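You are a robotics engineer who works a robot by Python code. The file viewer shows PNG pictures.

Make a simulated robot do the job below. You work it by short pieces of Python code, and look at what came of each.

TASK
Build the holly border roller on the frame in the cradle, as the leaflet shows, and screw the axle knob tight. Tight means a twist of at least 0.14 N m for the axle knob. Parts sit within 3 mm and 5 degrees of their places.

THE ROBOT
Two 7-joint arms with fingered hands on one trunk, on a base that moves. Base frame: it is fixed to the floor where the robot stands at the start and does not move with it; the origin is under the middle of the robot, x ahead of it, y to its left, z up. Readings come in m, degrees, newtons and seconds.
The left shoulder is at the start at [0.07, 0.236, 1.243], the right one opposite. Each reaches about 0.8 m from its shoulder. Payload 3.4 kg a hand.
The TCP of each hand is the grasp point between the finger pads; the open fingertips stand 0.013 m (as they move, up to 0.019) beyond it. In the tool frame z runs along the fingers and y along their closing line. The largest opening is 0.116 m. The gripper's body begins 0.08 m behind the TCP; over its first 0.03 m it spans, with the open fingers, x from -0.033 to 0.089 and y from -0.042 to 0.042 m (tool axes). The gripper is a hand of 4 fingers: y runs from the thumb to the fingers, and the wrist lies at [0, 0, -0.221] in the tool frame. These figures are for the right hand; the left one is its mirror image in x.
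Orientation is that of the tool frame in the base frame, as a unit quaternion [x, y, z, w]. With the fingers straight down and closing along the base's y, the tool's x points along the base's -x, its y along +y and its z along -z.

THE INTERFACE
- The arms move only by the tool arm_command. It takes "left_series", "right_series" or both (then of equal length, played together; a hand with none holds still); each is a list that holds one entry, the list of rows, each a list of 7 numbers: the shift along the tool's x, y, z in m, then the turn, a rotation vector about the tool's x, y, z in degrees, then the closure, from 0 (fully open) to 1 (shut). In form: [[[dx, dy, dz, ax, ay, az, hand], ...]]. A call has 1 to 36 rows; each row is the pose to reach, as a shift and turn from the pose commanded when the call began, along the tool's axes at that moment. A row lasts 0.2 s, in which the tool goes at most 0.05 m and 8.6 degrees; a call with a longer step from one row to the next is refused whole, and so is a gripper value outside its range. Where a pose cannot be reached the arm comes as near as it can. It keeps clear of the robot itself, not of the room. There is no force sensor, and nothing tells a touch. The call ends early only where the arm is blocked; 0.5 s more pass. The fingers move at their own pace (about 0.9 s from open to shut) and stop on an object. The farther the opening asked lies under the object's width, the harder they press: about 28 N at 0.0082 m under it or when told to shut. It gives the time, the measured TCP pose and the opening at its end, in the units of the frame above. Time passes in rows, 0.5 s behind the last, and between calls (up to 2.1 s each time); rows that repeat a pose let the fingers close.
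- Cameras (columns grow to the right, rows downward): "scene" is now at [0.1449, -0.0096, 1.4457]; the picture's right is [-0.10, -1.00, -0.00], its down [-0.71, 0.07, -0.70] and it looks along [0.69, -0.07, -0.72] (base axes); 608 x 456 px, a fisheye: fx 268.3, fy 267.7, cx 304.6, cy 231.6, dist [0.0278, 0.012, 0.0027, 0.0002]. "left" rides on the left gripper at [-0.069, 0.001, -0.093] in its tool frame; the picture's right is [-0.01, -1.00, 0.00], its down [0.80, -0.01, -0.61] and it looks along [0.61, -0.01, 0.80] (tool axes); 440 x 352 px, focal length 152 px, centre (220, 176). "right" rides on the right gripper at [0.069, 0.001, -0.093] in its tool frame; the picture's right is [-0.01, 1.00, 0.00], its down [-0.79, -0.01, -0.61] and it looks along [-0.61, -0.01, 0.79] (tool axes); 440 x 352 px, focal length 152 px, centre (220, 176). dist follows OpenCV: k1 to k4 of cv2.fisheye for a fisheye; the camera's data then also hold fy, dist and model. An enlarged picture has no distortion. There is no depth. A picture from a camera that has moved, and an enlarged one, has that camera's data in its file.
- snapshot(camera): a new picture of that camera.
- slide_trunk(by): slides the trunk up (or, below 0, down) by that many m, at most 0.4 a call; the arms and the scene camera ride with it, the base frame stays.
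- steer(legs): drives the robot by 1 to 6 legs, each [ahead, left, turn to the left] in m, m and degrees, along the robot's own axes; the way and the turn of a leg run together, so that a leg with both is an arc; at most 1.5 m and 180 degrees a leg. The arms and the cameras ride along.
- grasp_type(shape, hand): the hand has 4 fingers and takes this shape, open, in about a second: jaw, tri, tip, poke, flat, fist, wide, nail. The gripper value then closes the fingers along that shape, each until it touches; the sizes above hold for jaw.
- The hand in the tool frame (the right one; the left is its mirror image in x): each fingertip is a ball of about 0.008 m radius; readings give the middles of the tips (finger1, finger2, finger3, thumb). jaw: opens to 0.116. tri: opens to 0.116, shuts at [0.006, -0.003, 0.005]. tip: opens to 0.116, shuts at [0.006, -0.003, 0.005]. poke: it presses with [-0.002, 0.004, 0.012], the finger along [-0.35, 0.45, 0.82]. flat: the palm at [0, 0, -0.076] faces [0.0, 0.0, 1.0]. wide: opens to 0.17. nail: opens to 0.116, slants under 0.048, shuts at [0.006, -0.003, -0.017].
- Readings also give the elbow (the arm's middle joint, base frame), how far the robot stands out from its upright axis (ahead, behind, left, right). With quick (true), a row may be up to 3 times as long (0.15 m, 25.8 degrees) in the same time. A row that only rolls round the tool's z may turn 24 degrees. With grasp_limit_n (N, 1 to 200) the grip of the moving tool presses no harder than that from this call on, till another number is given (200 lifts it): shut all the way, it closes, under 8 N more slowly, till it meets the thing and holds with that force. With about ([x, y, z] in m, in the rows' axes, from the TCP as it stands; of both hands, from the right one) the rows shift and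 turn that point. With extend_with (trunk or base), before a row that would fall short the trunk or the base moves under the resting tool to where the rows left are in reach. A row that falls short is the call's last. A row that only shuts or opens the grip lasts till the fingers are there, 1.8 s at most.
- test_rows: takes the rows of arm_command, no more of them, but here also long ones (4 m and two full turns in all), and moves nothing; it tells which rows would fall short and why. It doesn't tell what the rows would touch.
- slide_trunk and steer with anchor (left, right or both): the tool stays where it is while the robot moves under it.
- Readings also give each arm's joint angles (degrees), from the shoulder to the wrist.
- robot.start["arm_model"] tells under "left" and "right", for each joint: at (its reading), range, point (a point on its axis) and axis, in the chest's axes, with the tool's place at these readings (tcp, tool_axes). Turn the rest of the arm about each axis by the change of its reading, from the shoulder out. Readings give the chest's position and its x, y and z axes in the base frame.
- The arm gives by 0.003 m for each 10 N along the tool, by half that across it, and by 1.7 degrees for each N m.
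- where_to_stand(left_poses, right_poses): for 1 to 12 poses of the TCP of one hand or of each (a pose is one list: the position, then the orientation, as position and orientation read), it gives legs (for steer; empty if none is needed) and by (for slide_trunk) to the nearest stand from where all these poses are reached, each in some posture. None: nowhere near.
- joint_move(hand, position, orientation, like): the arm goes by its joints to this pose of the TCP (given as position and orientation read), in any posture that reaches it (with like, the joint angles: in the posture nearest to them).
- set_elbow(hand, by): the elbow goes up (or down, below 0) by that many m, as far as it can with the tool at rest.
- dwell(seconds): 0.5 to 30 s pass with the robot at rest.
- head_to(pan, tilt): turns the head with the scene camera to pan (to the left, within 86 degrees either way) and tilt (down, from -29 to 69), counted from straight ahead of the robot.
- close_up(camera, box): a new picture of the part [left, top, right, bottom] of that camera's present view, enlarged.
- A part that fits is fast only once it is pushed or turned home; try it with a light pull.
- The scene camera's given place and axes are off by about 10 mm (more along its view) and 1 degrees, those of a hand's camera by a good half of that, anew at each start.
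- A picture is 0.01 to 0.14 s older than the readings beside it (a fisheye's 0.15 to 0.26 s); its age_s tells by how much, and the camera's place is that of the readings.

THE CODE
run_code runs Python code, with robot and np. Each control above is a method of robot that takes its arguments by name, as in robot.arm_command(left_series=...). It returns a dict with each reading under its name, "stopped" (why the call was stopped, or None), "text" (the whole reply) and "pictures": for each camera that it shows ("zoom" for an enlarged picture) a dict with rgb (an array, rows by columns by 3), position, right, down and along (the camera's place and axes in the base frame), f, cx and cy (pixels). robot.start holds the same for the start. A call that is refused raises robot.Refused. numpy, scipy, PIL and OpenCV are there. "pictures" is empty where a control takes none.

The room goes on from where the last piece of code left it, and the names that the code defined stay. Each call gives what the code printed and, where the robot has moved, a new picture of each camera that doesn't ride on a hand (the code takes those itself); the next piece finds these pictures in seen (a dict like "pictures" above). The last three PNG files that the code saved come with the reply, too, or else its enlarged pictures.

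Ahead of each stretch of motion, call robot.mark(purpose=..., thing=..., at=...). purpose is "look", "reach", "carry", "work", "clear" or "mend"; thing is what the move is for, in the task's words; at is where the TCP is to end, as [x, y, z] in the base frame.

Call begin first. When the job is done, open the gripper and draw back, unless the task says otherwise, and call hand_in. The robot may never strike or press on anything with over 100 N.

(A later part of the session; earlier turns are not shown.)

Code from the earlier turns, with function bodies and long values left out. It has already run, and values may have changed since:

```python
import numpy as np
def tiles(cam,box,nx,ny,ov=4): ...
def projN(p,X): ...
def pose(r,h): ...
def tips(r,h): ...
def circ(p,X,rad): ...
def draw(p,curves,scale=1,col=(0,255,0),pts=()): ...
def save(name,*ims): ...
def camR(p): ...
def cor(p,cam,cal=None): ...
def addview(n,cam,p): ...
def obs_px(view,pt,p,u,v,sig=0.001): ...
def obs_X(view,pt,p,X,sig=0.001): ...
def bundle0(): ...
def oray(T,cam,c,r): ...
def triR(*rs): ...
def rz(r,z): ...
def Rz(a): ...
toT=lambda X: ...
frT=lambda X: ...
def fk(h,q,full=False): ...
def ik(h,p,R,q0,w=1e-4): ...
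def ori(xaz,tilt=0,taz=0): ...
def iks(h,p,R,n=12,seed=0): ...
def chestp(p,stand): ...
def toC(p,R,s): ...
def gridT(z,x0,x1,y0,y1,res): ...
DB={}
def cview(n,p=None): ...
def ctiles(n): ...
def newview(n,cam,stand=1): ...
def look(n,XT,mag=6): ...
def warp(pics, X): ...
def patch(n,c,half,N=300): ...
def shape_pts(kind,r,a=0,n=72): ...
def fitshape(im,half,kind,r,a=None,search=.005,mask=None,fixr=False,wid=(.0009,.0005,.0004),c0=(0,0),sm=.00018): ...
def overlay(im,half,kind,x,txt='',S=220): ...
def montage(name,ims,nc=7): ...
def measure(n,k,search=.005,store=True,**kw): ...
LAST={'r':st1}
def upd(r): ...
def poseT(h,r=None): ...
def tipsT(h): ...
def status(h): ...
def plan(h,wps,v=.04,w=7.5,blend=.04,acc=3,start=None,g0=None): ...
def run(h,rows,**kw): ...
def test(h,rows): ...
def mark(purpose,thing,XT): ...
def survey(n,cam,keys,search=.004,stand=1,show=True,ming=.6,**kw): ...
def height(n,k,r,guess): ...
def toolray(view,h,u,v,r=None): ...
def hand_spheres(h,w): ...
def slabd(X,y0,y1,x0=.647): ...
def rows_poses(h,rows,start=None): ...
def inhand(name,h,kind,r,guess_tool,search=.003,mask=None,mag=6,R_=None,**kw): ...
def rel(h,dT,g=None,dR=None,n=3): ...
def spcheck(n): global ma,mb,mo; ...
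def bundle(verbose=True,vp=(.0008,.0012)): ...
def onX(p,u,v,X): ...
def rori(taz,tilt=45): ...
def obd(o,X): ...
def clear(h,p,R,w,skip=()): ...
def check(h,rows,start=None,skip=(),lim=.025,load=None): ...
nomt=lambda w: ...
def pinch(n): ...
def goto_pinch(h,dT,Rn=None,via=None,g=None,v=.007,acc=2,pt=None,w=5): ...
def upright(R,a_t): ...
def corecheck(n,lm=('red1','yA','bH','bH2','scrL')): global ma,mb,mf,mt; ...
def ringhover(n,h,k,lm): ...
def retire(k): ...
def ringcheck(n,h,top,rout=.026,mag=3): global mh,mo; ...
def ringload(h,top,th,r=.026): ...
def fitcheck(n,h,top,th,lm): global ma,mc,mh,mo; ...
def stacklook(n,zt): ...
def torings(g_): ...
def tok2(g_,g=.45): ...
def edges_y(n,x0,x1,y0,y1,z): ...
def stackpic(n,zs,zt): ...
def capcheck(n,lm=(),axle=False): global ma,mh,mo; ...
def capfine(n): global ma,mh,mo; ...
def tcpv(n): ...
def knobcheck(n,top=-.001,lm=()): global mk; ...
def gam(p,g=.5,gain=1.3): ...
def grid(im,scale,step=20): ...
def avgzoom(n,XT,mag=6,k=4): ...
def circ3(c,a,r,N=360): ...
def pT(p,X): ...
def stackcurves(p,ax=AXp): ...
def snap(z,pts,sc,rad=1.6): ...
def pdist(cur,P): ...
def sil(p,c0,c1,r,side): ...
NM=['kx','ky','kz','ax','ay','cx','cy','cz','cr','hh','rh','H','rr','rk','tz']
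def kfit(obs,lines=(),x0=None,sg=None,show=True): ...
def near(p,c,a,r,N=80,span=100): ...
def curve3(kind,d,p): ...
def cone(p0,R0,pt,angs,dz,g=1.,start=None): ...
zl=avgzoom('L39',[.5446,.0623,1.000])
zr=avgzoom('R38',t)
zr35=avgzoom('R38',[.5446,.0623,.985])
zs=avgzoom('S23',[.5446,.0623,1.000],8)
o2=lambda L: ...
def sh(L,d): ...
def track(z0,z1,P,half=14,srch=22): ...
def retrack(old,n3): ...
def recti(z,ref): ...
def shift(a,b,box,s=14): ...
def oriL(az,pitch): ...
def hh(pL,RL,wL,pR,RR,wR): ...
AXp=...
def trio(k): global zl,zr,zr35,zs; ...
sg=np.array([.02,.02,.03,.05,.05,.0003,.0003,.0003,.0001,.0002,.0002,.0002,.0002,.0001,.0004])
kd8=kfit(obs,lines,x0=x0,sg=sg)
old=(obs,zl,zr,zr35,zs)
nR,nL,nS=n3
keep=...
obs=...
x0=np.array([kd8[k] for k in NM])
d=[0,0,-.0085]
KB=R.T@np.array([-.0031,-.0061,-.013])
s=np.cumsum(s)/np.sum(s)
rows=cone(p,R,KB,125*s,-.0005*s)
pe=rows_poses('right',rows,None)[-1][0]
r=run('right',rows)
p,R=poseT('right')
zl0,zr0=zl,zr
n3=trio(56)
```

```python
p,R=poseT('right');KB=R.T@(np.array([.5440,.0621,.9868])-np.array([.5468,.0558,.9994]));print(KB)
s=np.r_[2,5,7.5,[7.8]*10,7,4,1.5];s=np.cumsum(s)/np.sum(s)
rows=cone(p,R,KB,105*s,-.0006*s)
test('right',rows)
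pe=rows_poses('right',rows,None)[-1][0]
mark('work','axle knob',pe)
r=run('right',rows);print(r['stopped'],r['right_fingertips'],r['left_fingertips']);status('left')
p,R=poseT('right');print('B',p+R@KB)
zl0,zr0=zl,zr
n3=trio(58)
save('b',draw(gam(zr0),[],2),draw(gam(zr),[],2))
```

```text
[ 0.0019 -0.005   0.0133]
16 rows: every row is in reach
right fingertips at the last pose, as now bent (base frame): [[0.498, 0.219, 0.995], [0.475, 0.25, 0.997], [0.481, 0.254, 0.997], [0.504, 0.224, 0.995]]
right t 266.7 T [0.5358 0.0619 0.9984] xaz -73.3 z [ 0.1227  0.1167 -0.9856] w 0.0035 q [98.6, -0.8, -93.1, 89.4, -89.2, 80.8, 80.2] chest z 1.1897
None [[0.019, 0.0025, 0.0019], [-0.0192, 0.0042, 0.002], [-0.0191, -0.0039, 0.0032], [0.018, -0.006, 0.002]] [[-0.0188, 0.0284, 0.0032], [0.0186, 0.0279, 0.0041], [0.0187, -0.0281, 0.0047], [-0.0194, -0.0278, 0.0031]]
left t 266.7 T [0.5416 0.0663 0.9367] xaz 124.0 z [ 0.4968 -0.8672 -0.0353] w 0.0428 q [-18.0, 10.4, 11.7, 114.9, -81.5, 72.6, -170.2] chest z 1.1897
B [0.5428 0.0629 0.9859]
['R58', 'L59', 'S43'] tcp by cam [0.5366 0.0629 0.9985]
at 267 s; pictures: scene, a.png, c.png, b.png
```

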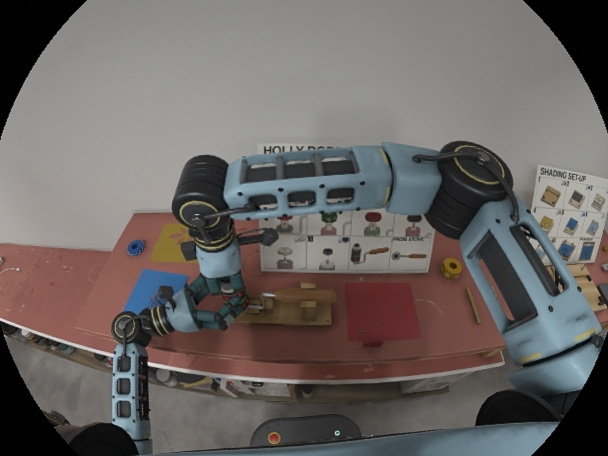

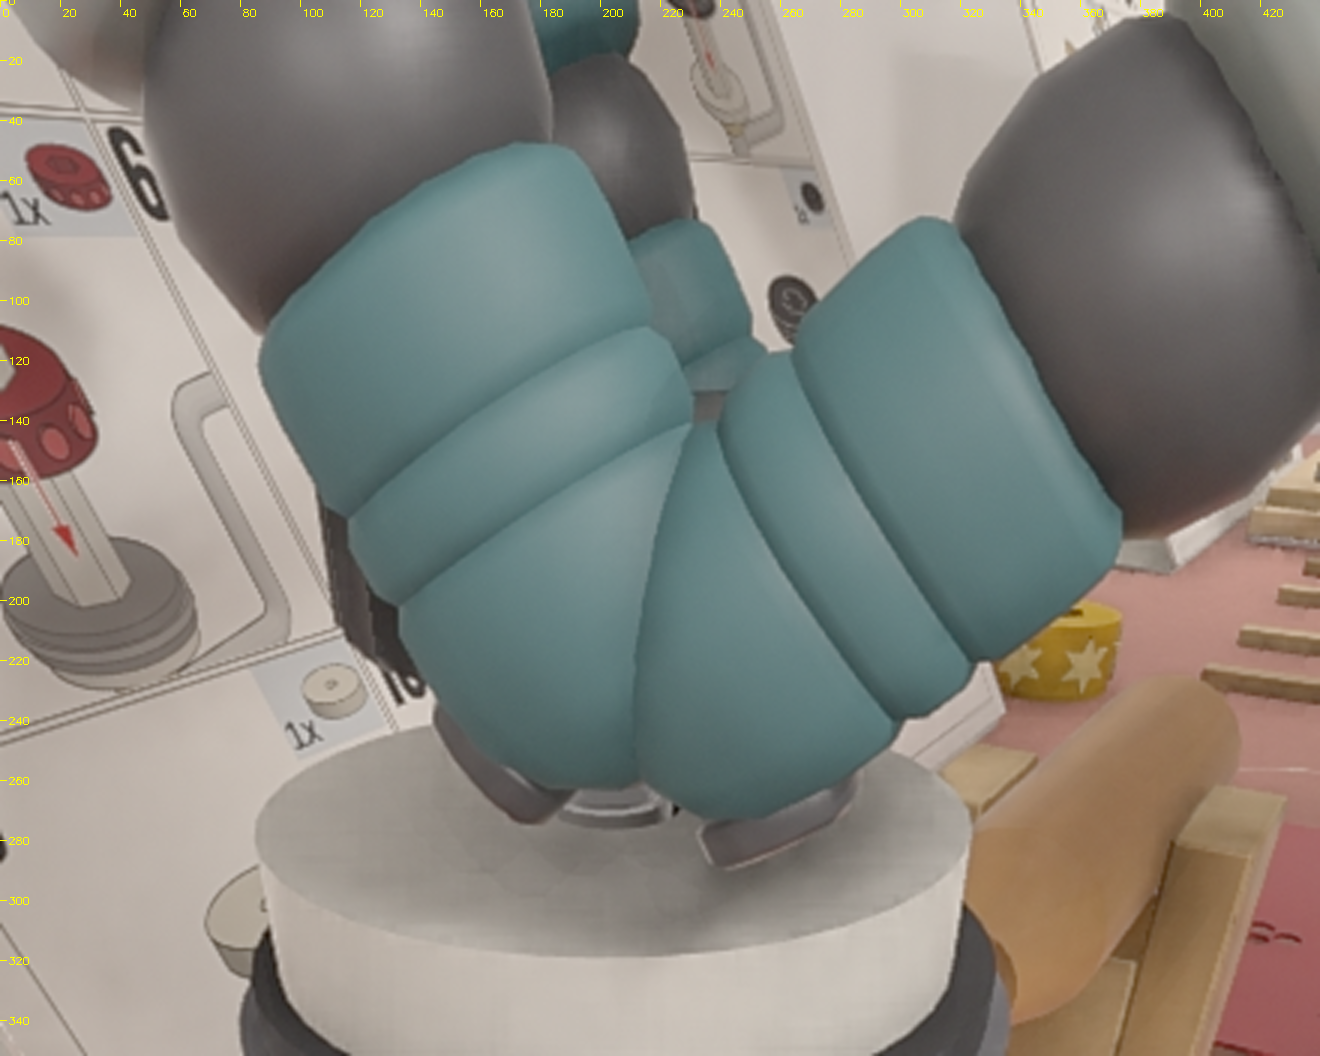

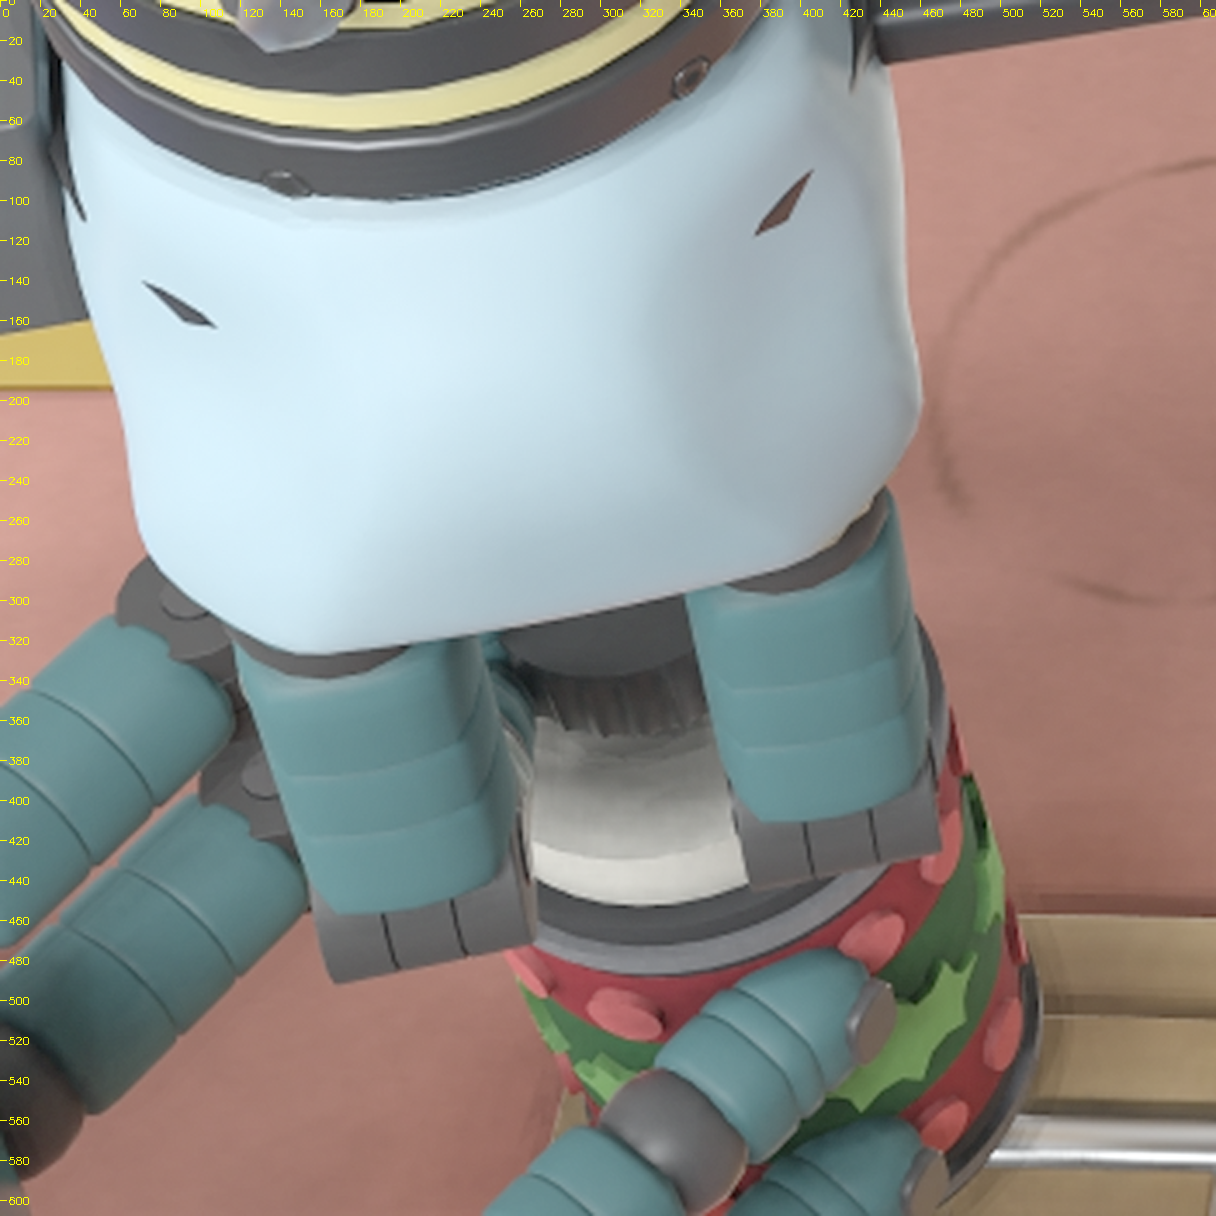

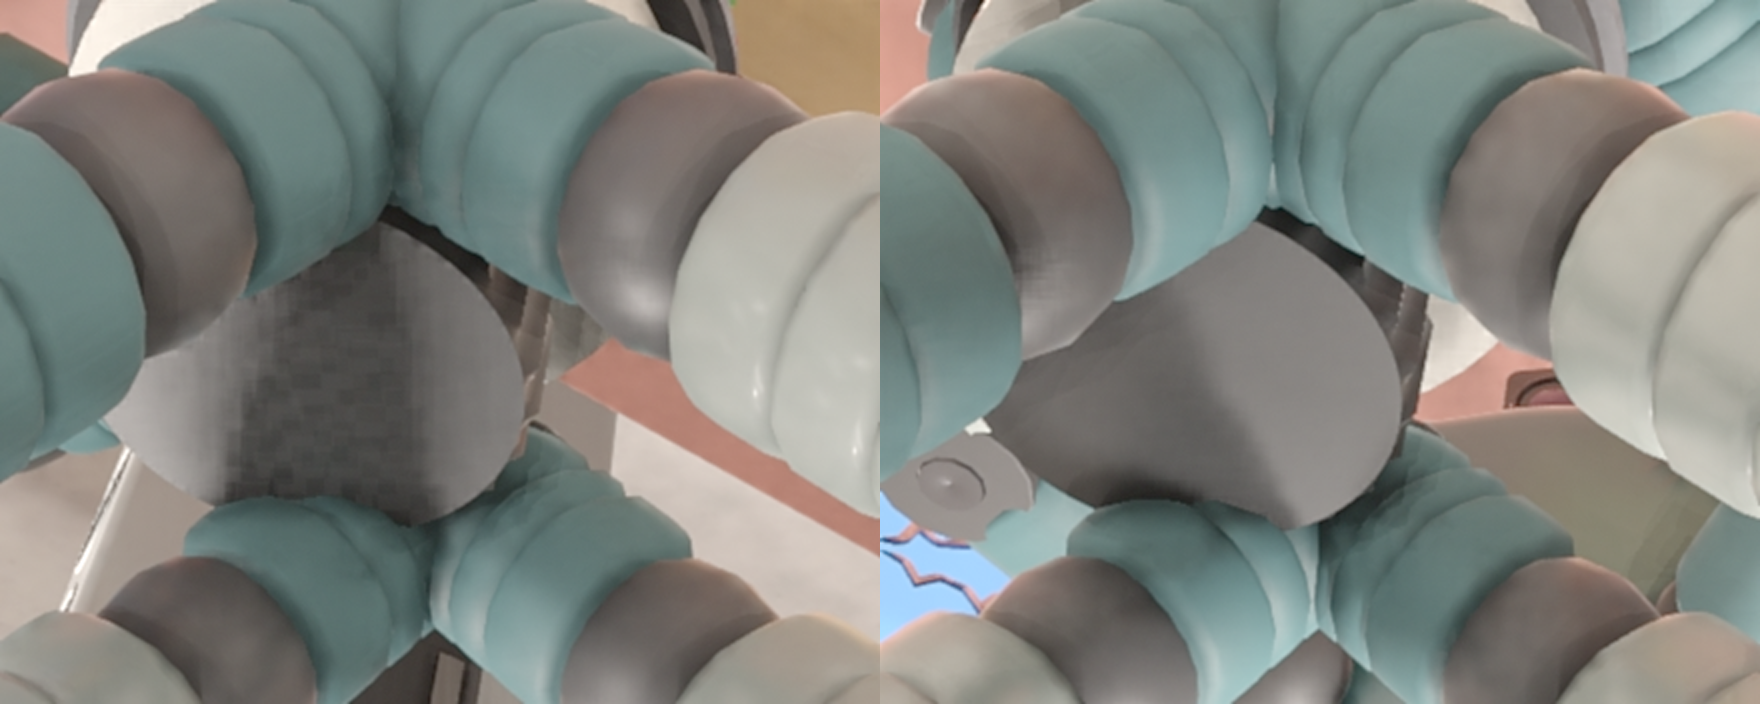

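```python
p,R=poseT('right');d=[0,0,.0025]
mark('work','axle knob (light pull check)',p+d)
r=run('right',rel('right',d,n=3));print(r['stopped'],r['right_fingertips'],r['left_fingertips']);status('left')
zl0,zr0=zl,zr
n3=trio(60)
save('b',draw(gam(zr0),[],2),draw(gam(zr),[],2));save('c',draw(gam(zl0),[],2),draw(gam(zl),[],2))
```

```text
right t 267.4 T [0.5383 0.0625 0.9983] xaz -73.3 z [ 0.1199  0.1168 -0.9859] w 0.0035 q [98.6, -0.7, -93.0, 89.4, -89.1, 80.9, 80.0] chest z 1.1896
None [[0.019, 0.0025, 0.0019], [-0.0192, 0.0042, 0.002], [-0.0191, -0.0039, 0.0032], [0.018, -0.006, 0.002]] [[-0.0188, 0.0284, 0.0032], [0.0186, 0.0279, 0.0041], [0.0187, -0.0281, 0.0047], [-0.0194, -0.0278, 0.0031]]
left t 267.4 T [0.5414 0.066  0.9355] xaz 125.8 z [ 0.4971 -0.8668 -0.0392] w 0.0428 q [-18.0, 10.4, 11.6, 115.0, -81.6, 72.6, -170.1] chest z 1.1896
['R60', 'L61', 'S45'] tcp by cam [0.5379 0.0616 0.9985]
at 267 s; pictures: scene, a.png, b.png, c.png
```

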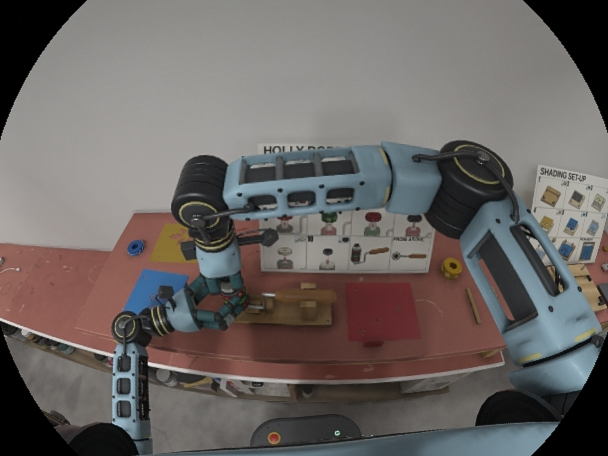

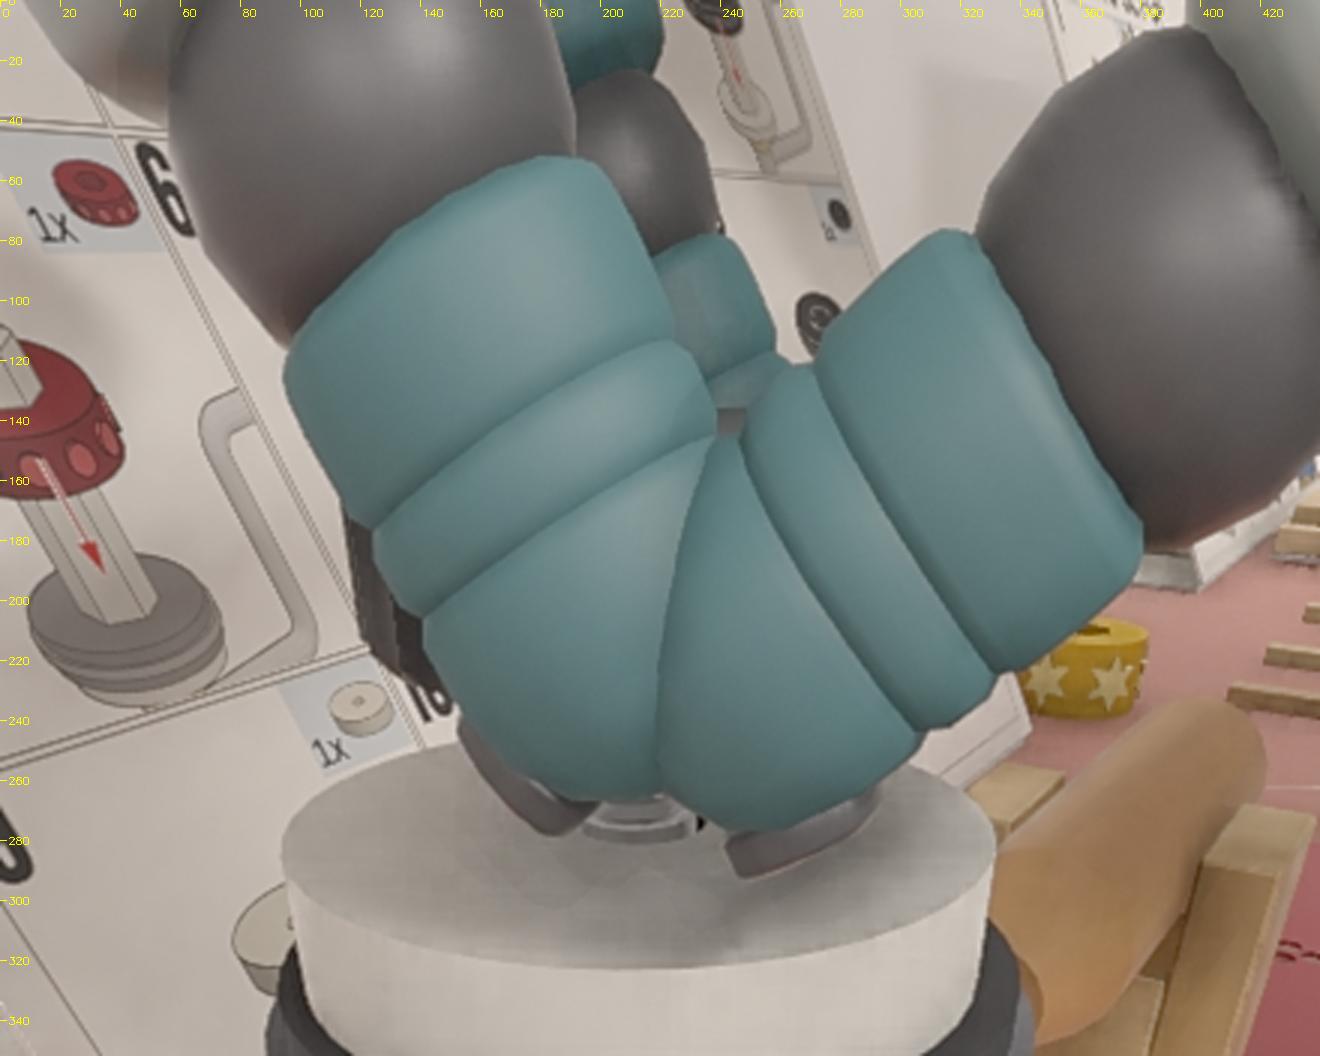

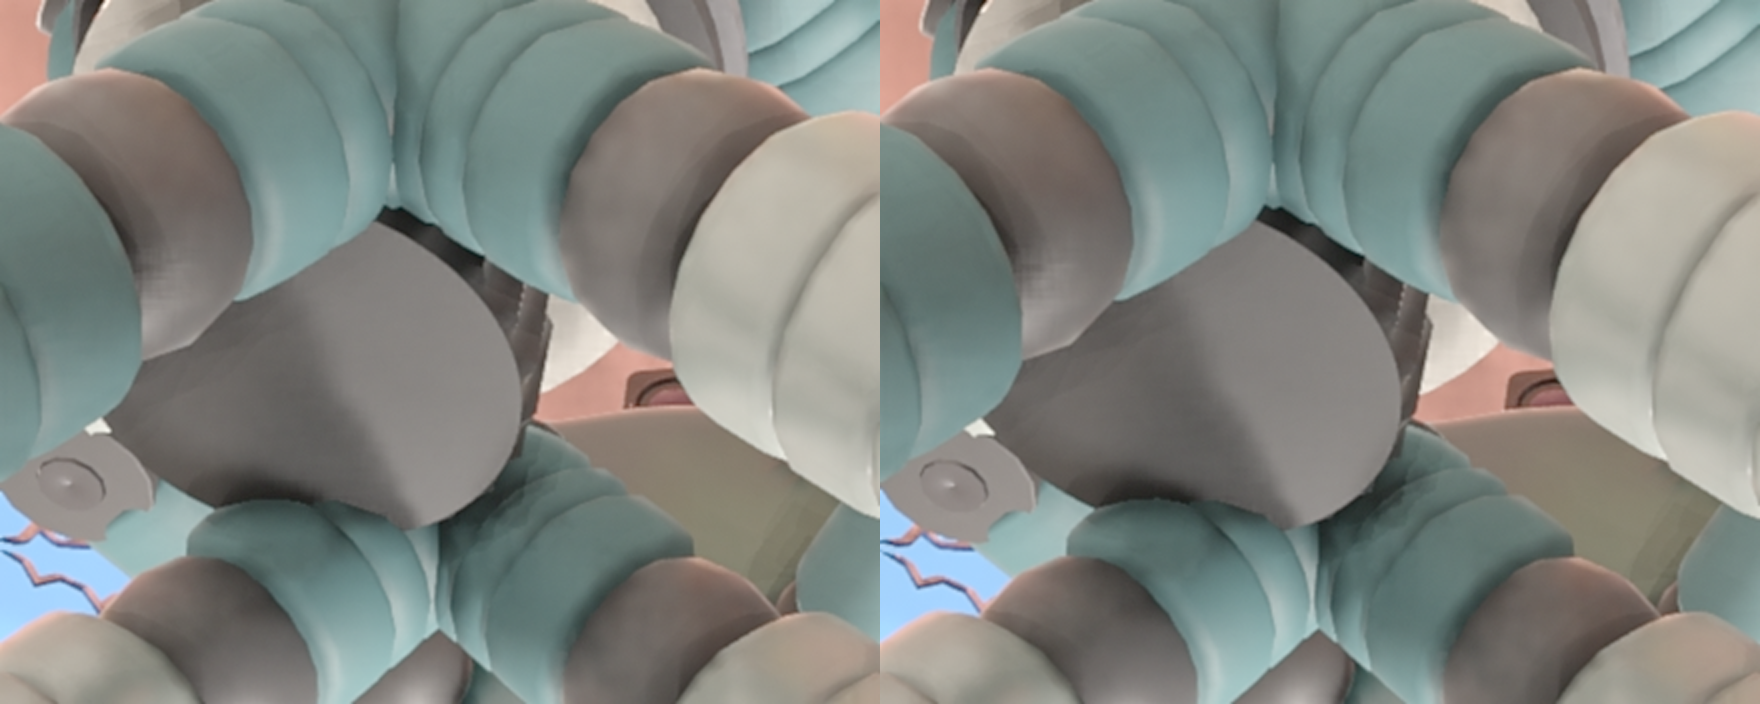

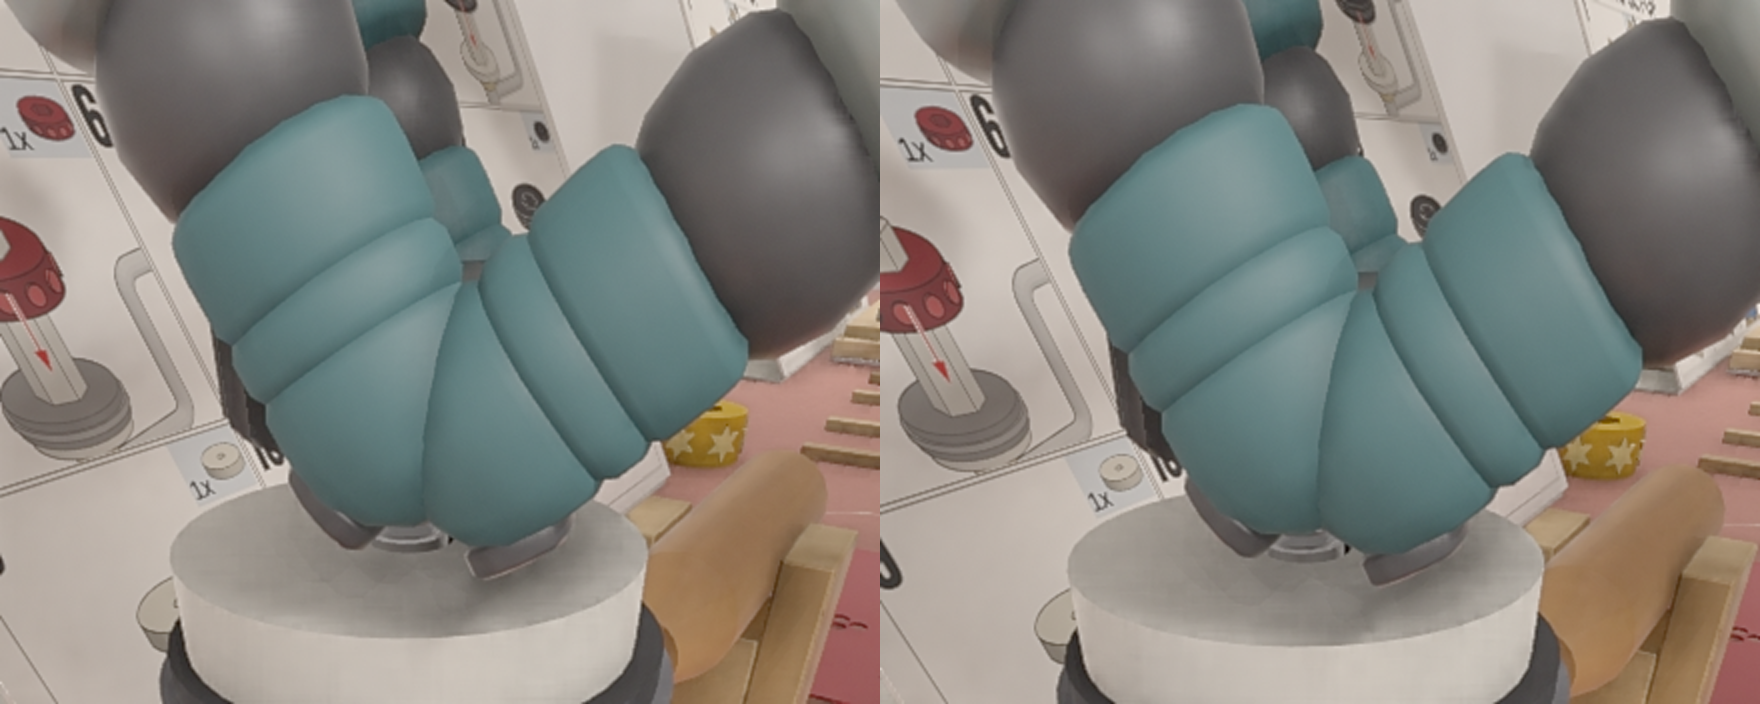

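```python
p,R=poseT('right');d=[0,0,.0025]
mark('work','axle knob (light pull check)',p+d)
r=run('right',rel('right',d,n=3));print(r['stopped'],r['right_fingertips'],r['left_fingertips']);status('left')
zl0,zr0=zl,zr
n3=trio(62)
B=recti(zl,zl0).clip(0,255).astype(np.uint8)
save('b',draw(gam(zr0),[],2),draw(gam(zr),[],2));save('c',draw(gam(zl0),[],2),draw(gam(dict(rgb=B)),[],2))
A=recti(zl0,zl0);B=B.astype(np.float32)
print('cap',shift(A,B,(88,255,130,330)),'knob side',shift(A,B,(110,165,140,225)),'nail',shift(A,B,(235,270,300,300)),'leaflet',shift(A,B,(10,110,80,230)))
```

```text
right t 268.3 T [0.5379 0.0611 0.9997] xaz -73.6 z [ 0.1174  0.1167 -0.9862] w 0.0032 q [98.6, -0.7, -92.9, 89.2, -88.8, 81.0, 79.9] chest z 1.1911
None [[0.019, 0.0025, 0.0019], [-0.0192, 0.0042, 0.002], [-0.0191, -0.0039, 0.0032], [0.018, -0.006, 0.002]] [[-0.0188, 0.0284, 0.0032], [0.0186, 0.0279, 0.0041], [0.0187, -0.0281, 0.0047], [-0.0194, -0.0278, 0.0031]]
left t 268.3 T [0.5422 0.0666 0.9364] xaz 127.4 z [ 0.4978 -0.8665 -0.0374] w 0.0428 q [-18.0, 10.4, 11.6, 115.1, -81.5, 72.6, -169.9] chest z 1.1911
['R62', 'L63', 'S47'] tcp by cam [0.5382 0.0616 0.9992]
cap [-0.1 -0.2] knob side [-0.1 -0.9] nail [ 0.2 -3.1] leaflet [0.8 2.3]
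at 268 s; pictures: scene, a.png, b.png, c.png
```

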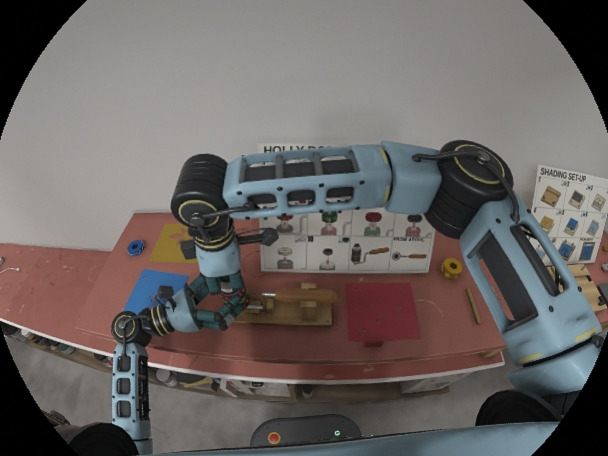

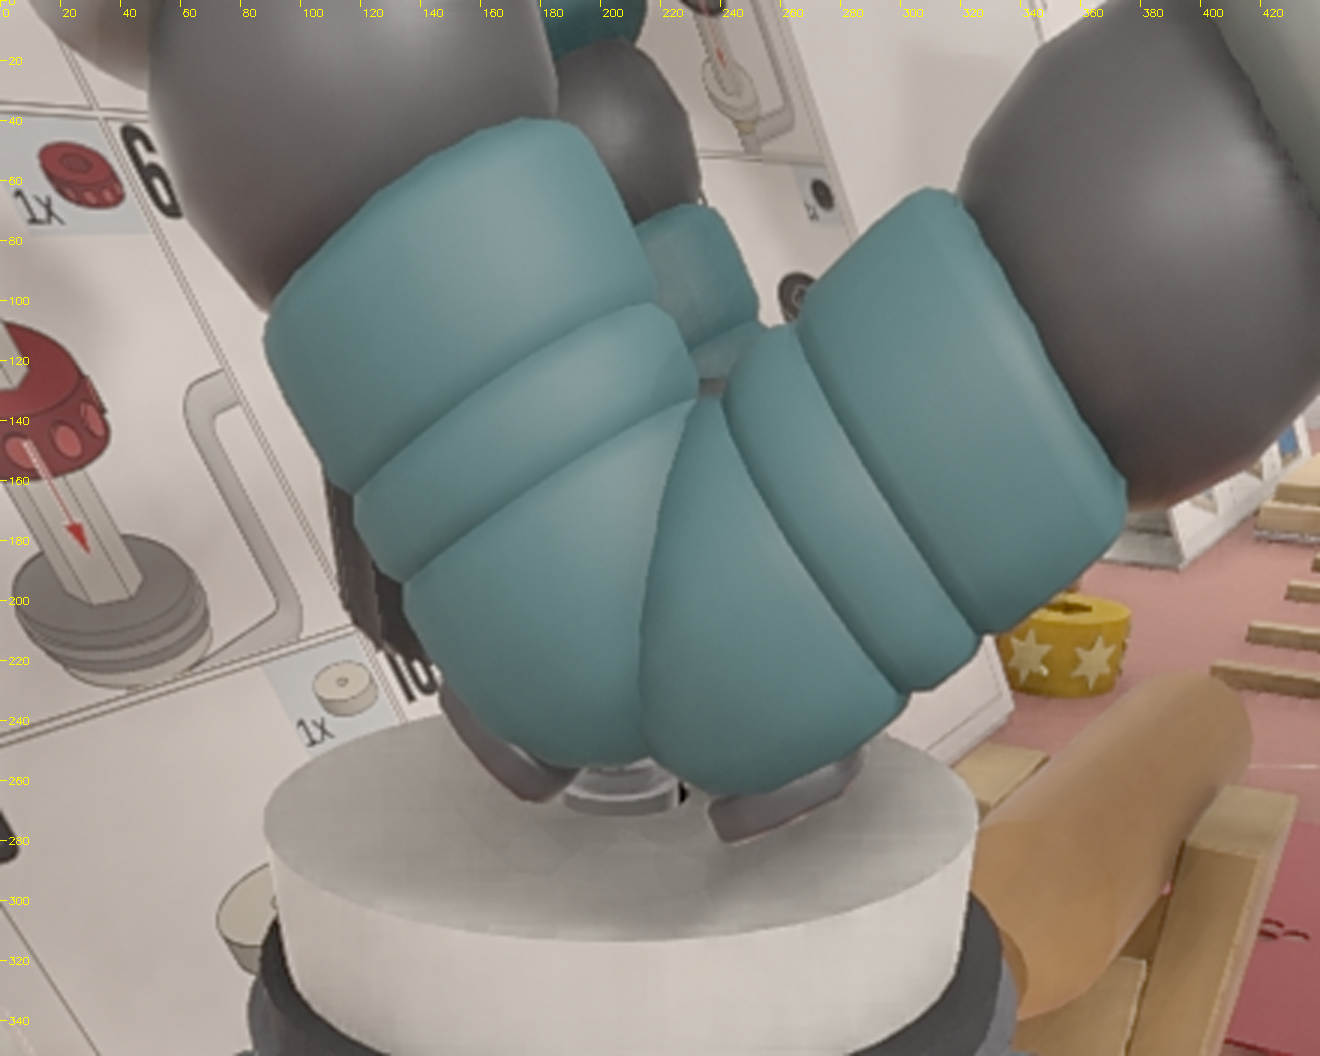

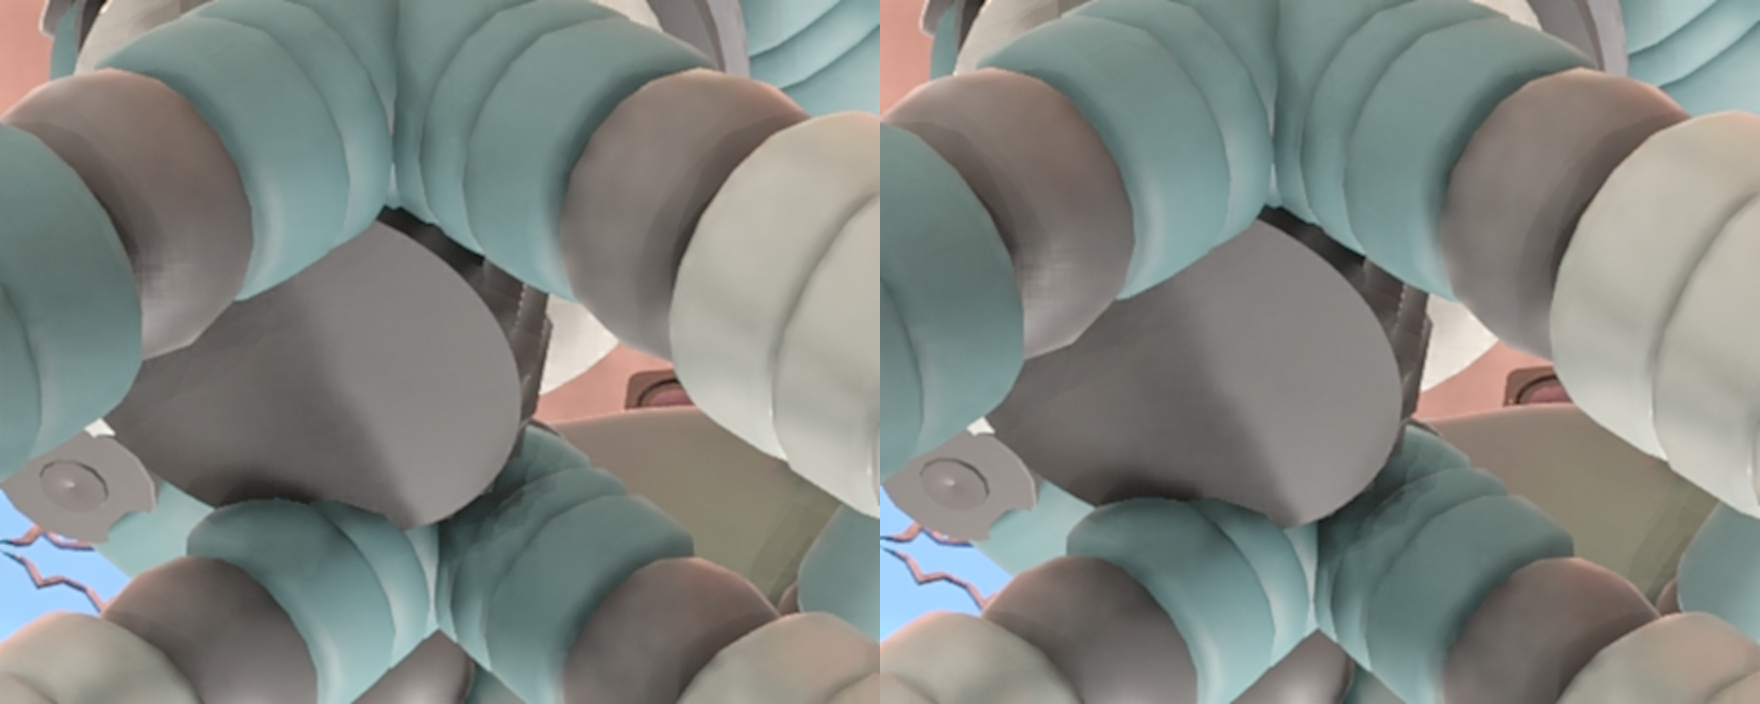

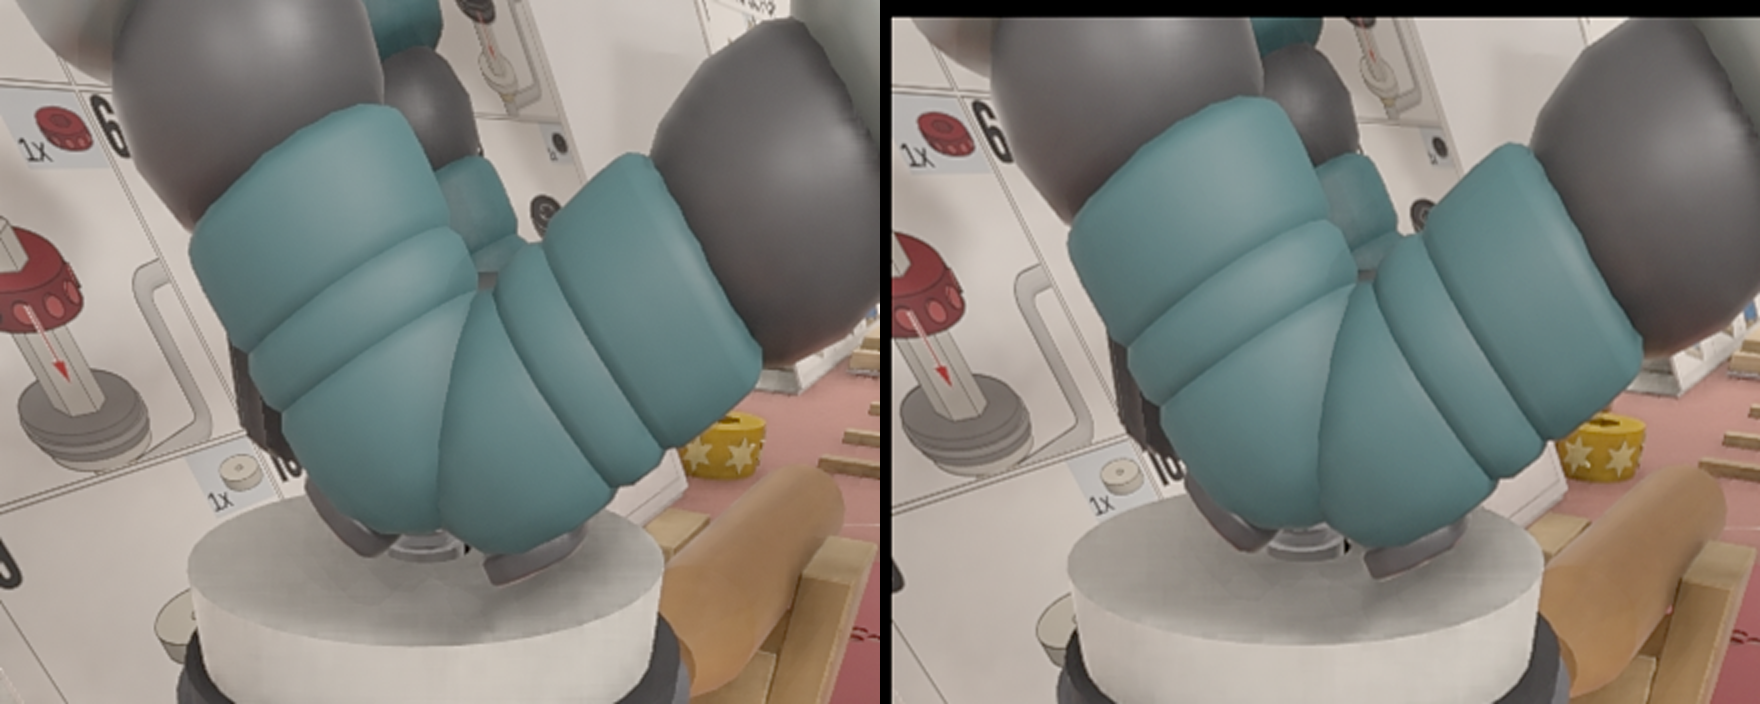

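```python
p,R=poseT('right');d=R.T@np.array([0,0,-.0025])
rows=[[*map(float,d*.6),0,0,0,1.]]+[[*map(float,d),0,0,0,g] for g in (.92,.84,.77,.70,.63,.57,.52,.52)]
mark('clear','axle knob',p+[0,0,-.001])
r=run('right',rows);print(r['stopped'],r['right_fingertips'],r['left_fingertips']);status('left')
zl0,zr0=zl,zr
n3=trio(64)
save('b',draw(DB[n3[0]]['full'],[],2),draw(DB[n3[1]]['full'],[],2));save('c',draw(gam(look(n3[2],[.544,.0,.92],3.5),.7,1.25),[],1.6))
```

```text
right t 273.1 T [0.5238 0.0558 0.9962] xaz -73.7 z [ 0.0923  0.1202 -0.9885] w 0.0524 q [97.9, 0.0, -93.0, 90.9, -88.1, 80.7, 80.9] chest z 1.1899
None [[0.0188, 0.0358, 0.0054], [-0.019, 0.0357, 0.0052], [-0.0191, -0.0354, 0.0039], [0.0192, -0.0331, 0.0047]] [[-0.0184, 0.0339, 0.0049], [0.0189, 0.0313, 0.0046], [0.0203, -0.0249, 0.0034], [-0.0178, -0.0228, 0.0029]]
left t 273.1 T [0.5431 0.0667 0.9372] xaz 134.2 z [ 0.5048 -0.8624 -0.0373] w 0.0412 q [-17.4, 10.4, 11.5, 114.3, -81.7, 72.1, -169.5] chest z 1.1899
['R64', 'L65', 'S49'] tcp by cam [0.5238 0.0559 0.996 ]
at 273 s; pictures: scene, a.png, b.png, c.png
```

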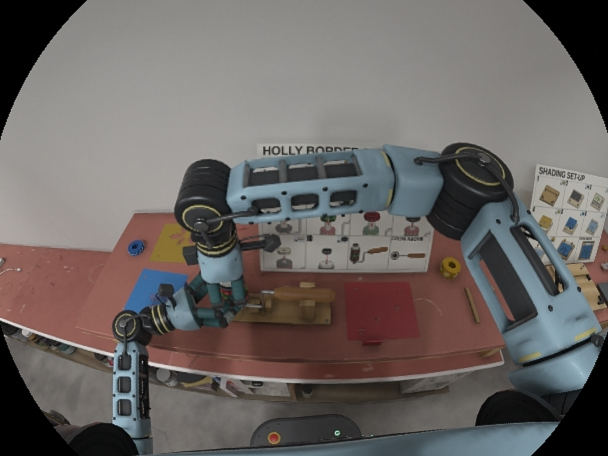

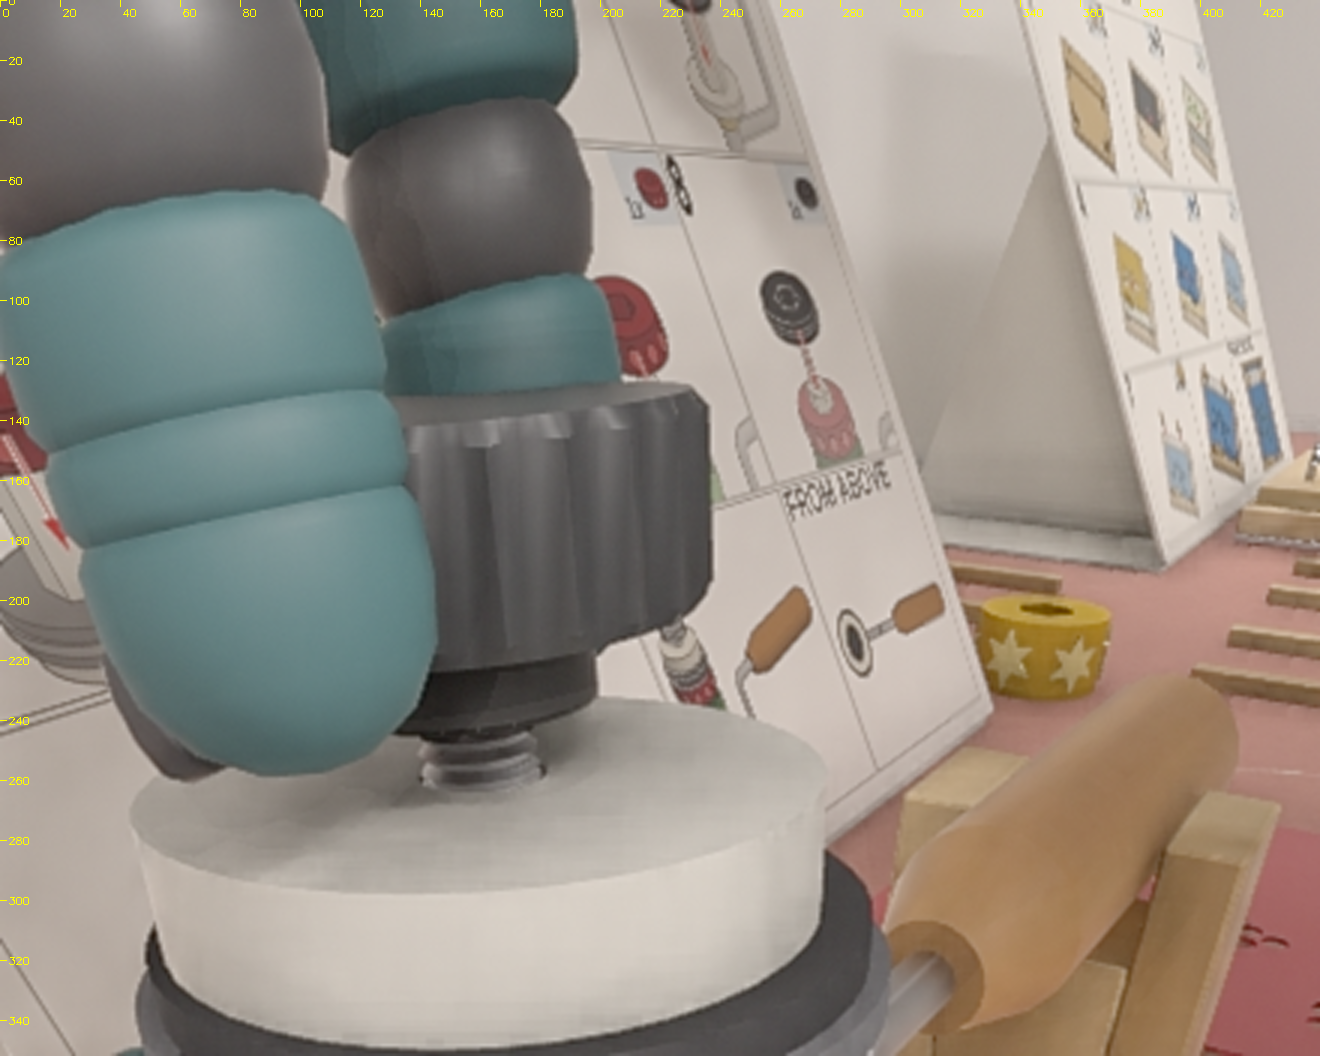

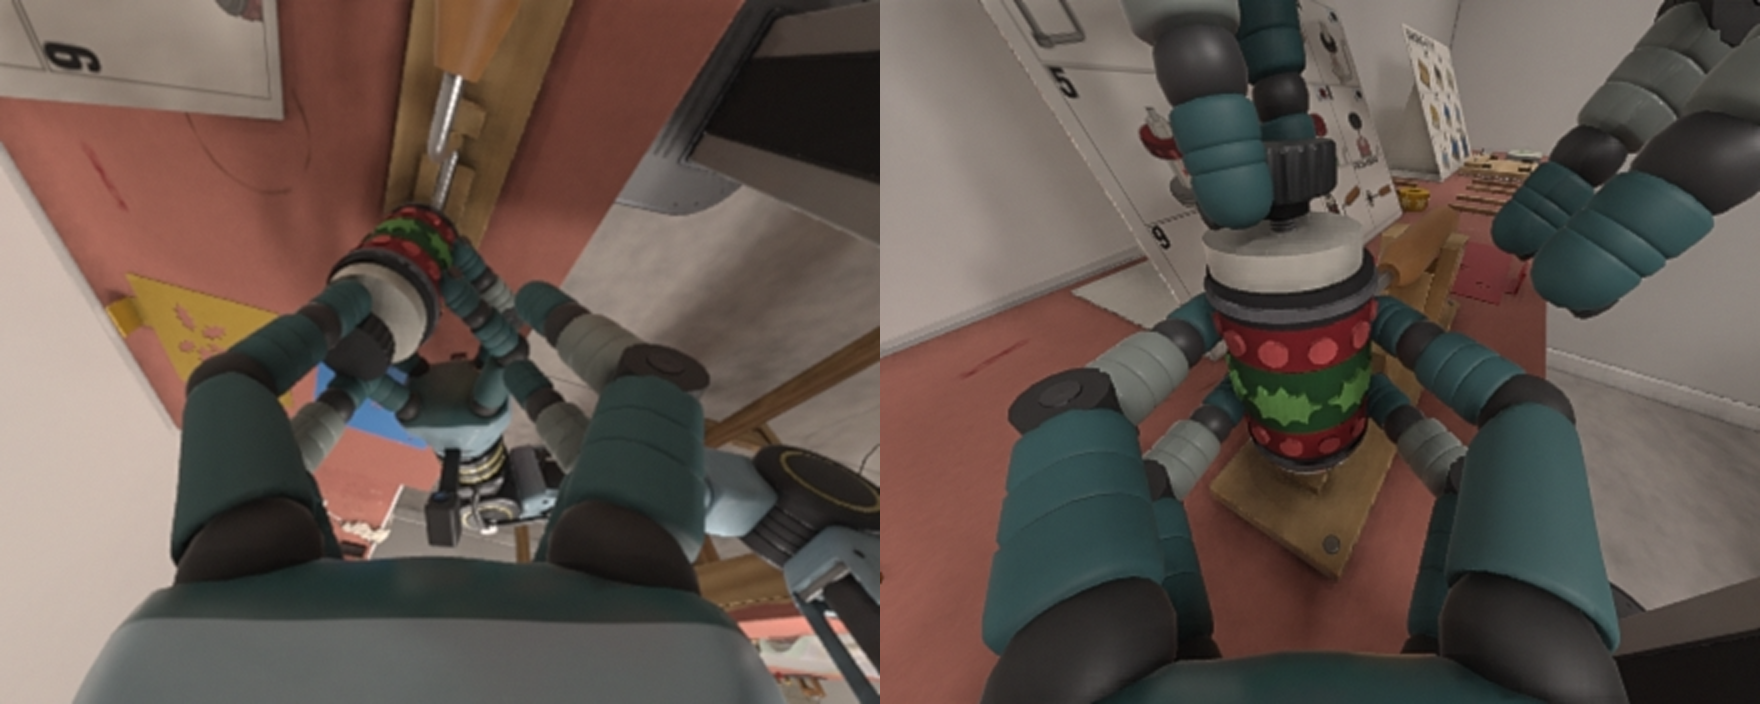

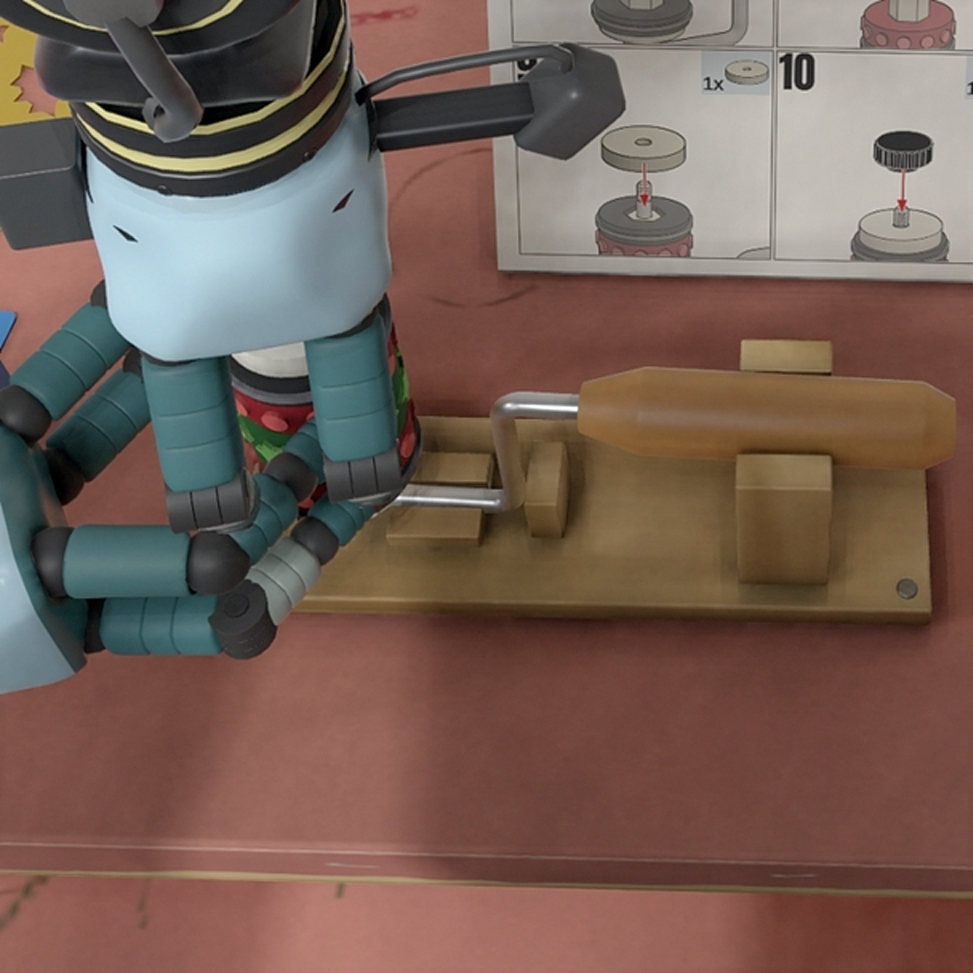

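```python
nR,nL,nS=n3
p,R=poseT('right');t=tcpv(nR);kc=t+R@[0,-.034,-.003]
z1=avgzoom(nR,kc,4.5);z2=avgzoom(nL,[.553,.066,.995],2.4)
save('a',grid(draw(gam(z1),[],3),3));save('b',grid(draw(gam(z2),[],3),3))
print(R);print(tipsT('right'));print(tipsT('left'));print(LAST['r']['text'])
```

```text
[[ 0.2795 -0.9557  0.0923]
 [-0.9559 -0.268   0.1202]
 [-0.0901 -0.1218 -0.9885]]
[[0.4953 0.0289 0.9848]
 [0.4848 0.065  0.9884]
 [0.5526 0.084  0.9984]
 [0.5612 0.0469 0.9939]]
[[0.5753 0.0791 0.9551]
 [0.5719 0.079  0.9179]
 [0.5228 0.0517 0.917 ]
 [0.5254 0.0522 0.9551]]
t: 273.1
left_position: [0.491, 0.2415, 0.9372]
left_orientation: [0.246, 0.677, -0.243, 0.65]
left_grip_width: 0.0412
left_shape: tip
left_fingertips: [[-0.0184, 0.0339, 0.0049], [0.0189, 0.0313, 0.0046], [0.0203, -0.0249, 0.0034], [-0.0178, -0.0228, 0.0029]]
left_joint angles: [-17.4, 10.4, 11.5, 114.3, -81.7, 72.1, -169.5]
left_elbow: [0.0702, 0.2266, 0.9264]
right_position: [0.4763, 0.2249, 0.9962]
right_orientation: [0.885, -0.459, -0.012, -0.075]
right_grip_width: 0.0524
right_shape: jaw
right_fingertips: [[0.0188, 0.0358, 0.0054], [-0.019, 0.0357, 0.0052], [-0.0191, -0.0354, 0.0039], [0.0192, -0.0331, 0.0047]]
right_joint angles: [97.9, 0.0, -93.0, 90.9, -88.1, 80.7, 80.9]
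right_elbow: [0.5728, -0.0915, 1.2271]
right joints allow a turn about the tool's z of: [90.0, -250.0]
trunk travel left (down, up): [-0.698, 0.242]
robot x, y, heading: [0.176, -0.0509, 25.0]
stands out: [0.453, 0.263, 0.379, 0.29]
chest position: [0.1739, -0.0487, 1.1899]
chest axes: [[0.9063, 0.4227, 0.0015], [-0.4227, 0.9063, 0.0014], [-0.0008, -0.0019, 1.0]]
head pan, tilt: [-5.5, 45.7]
at 273 s; pictures: a.png, b.png
```

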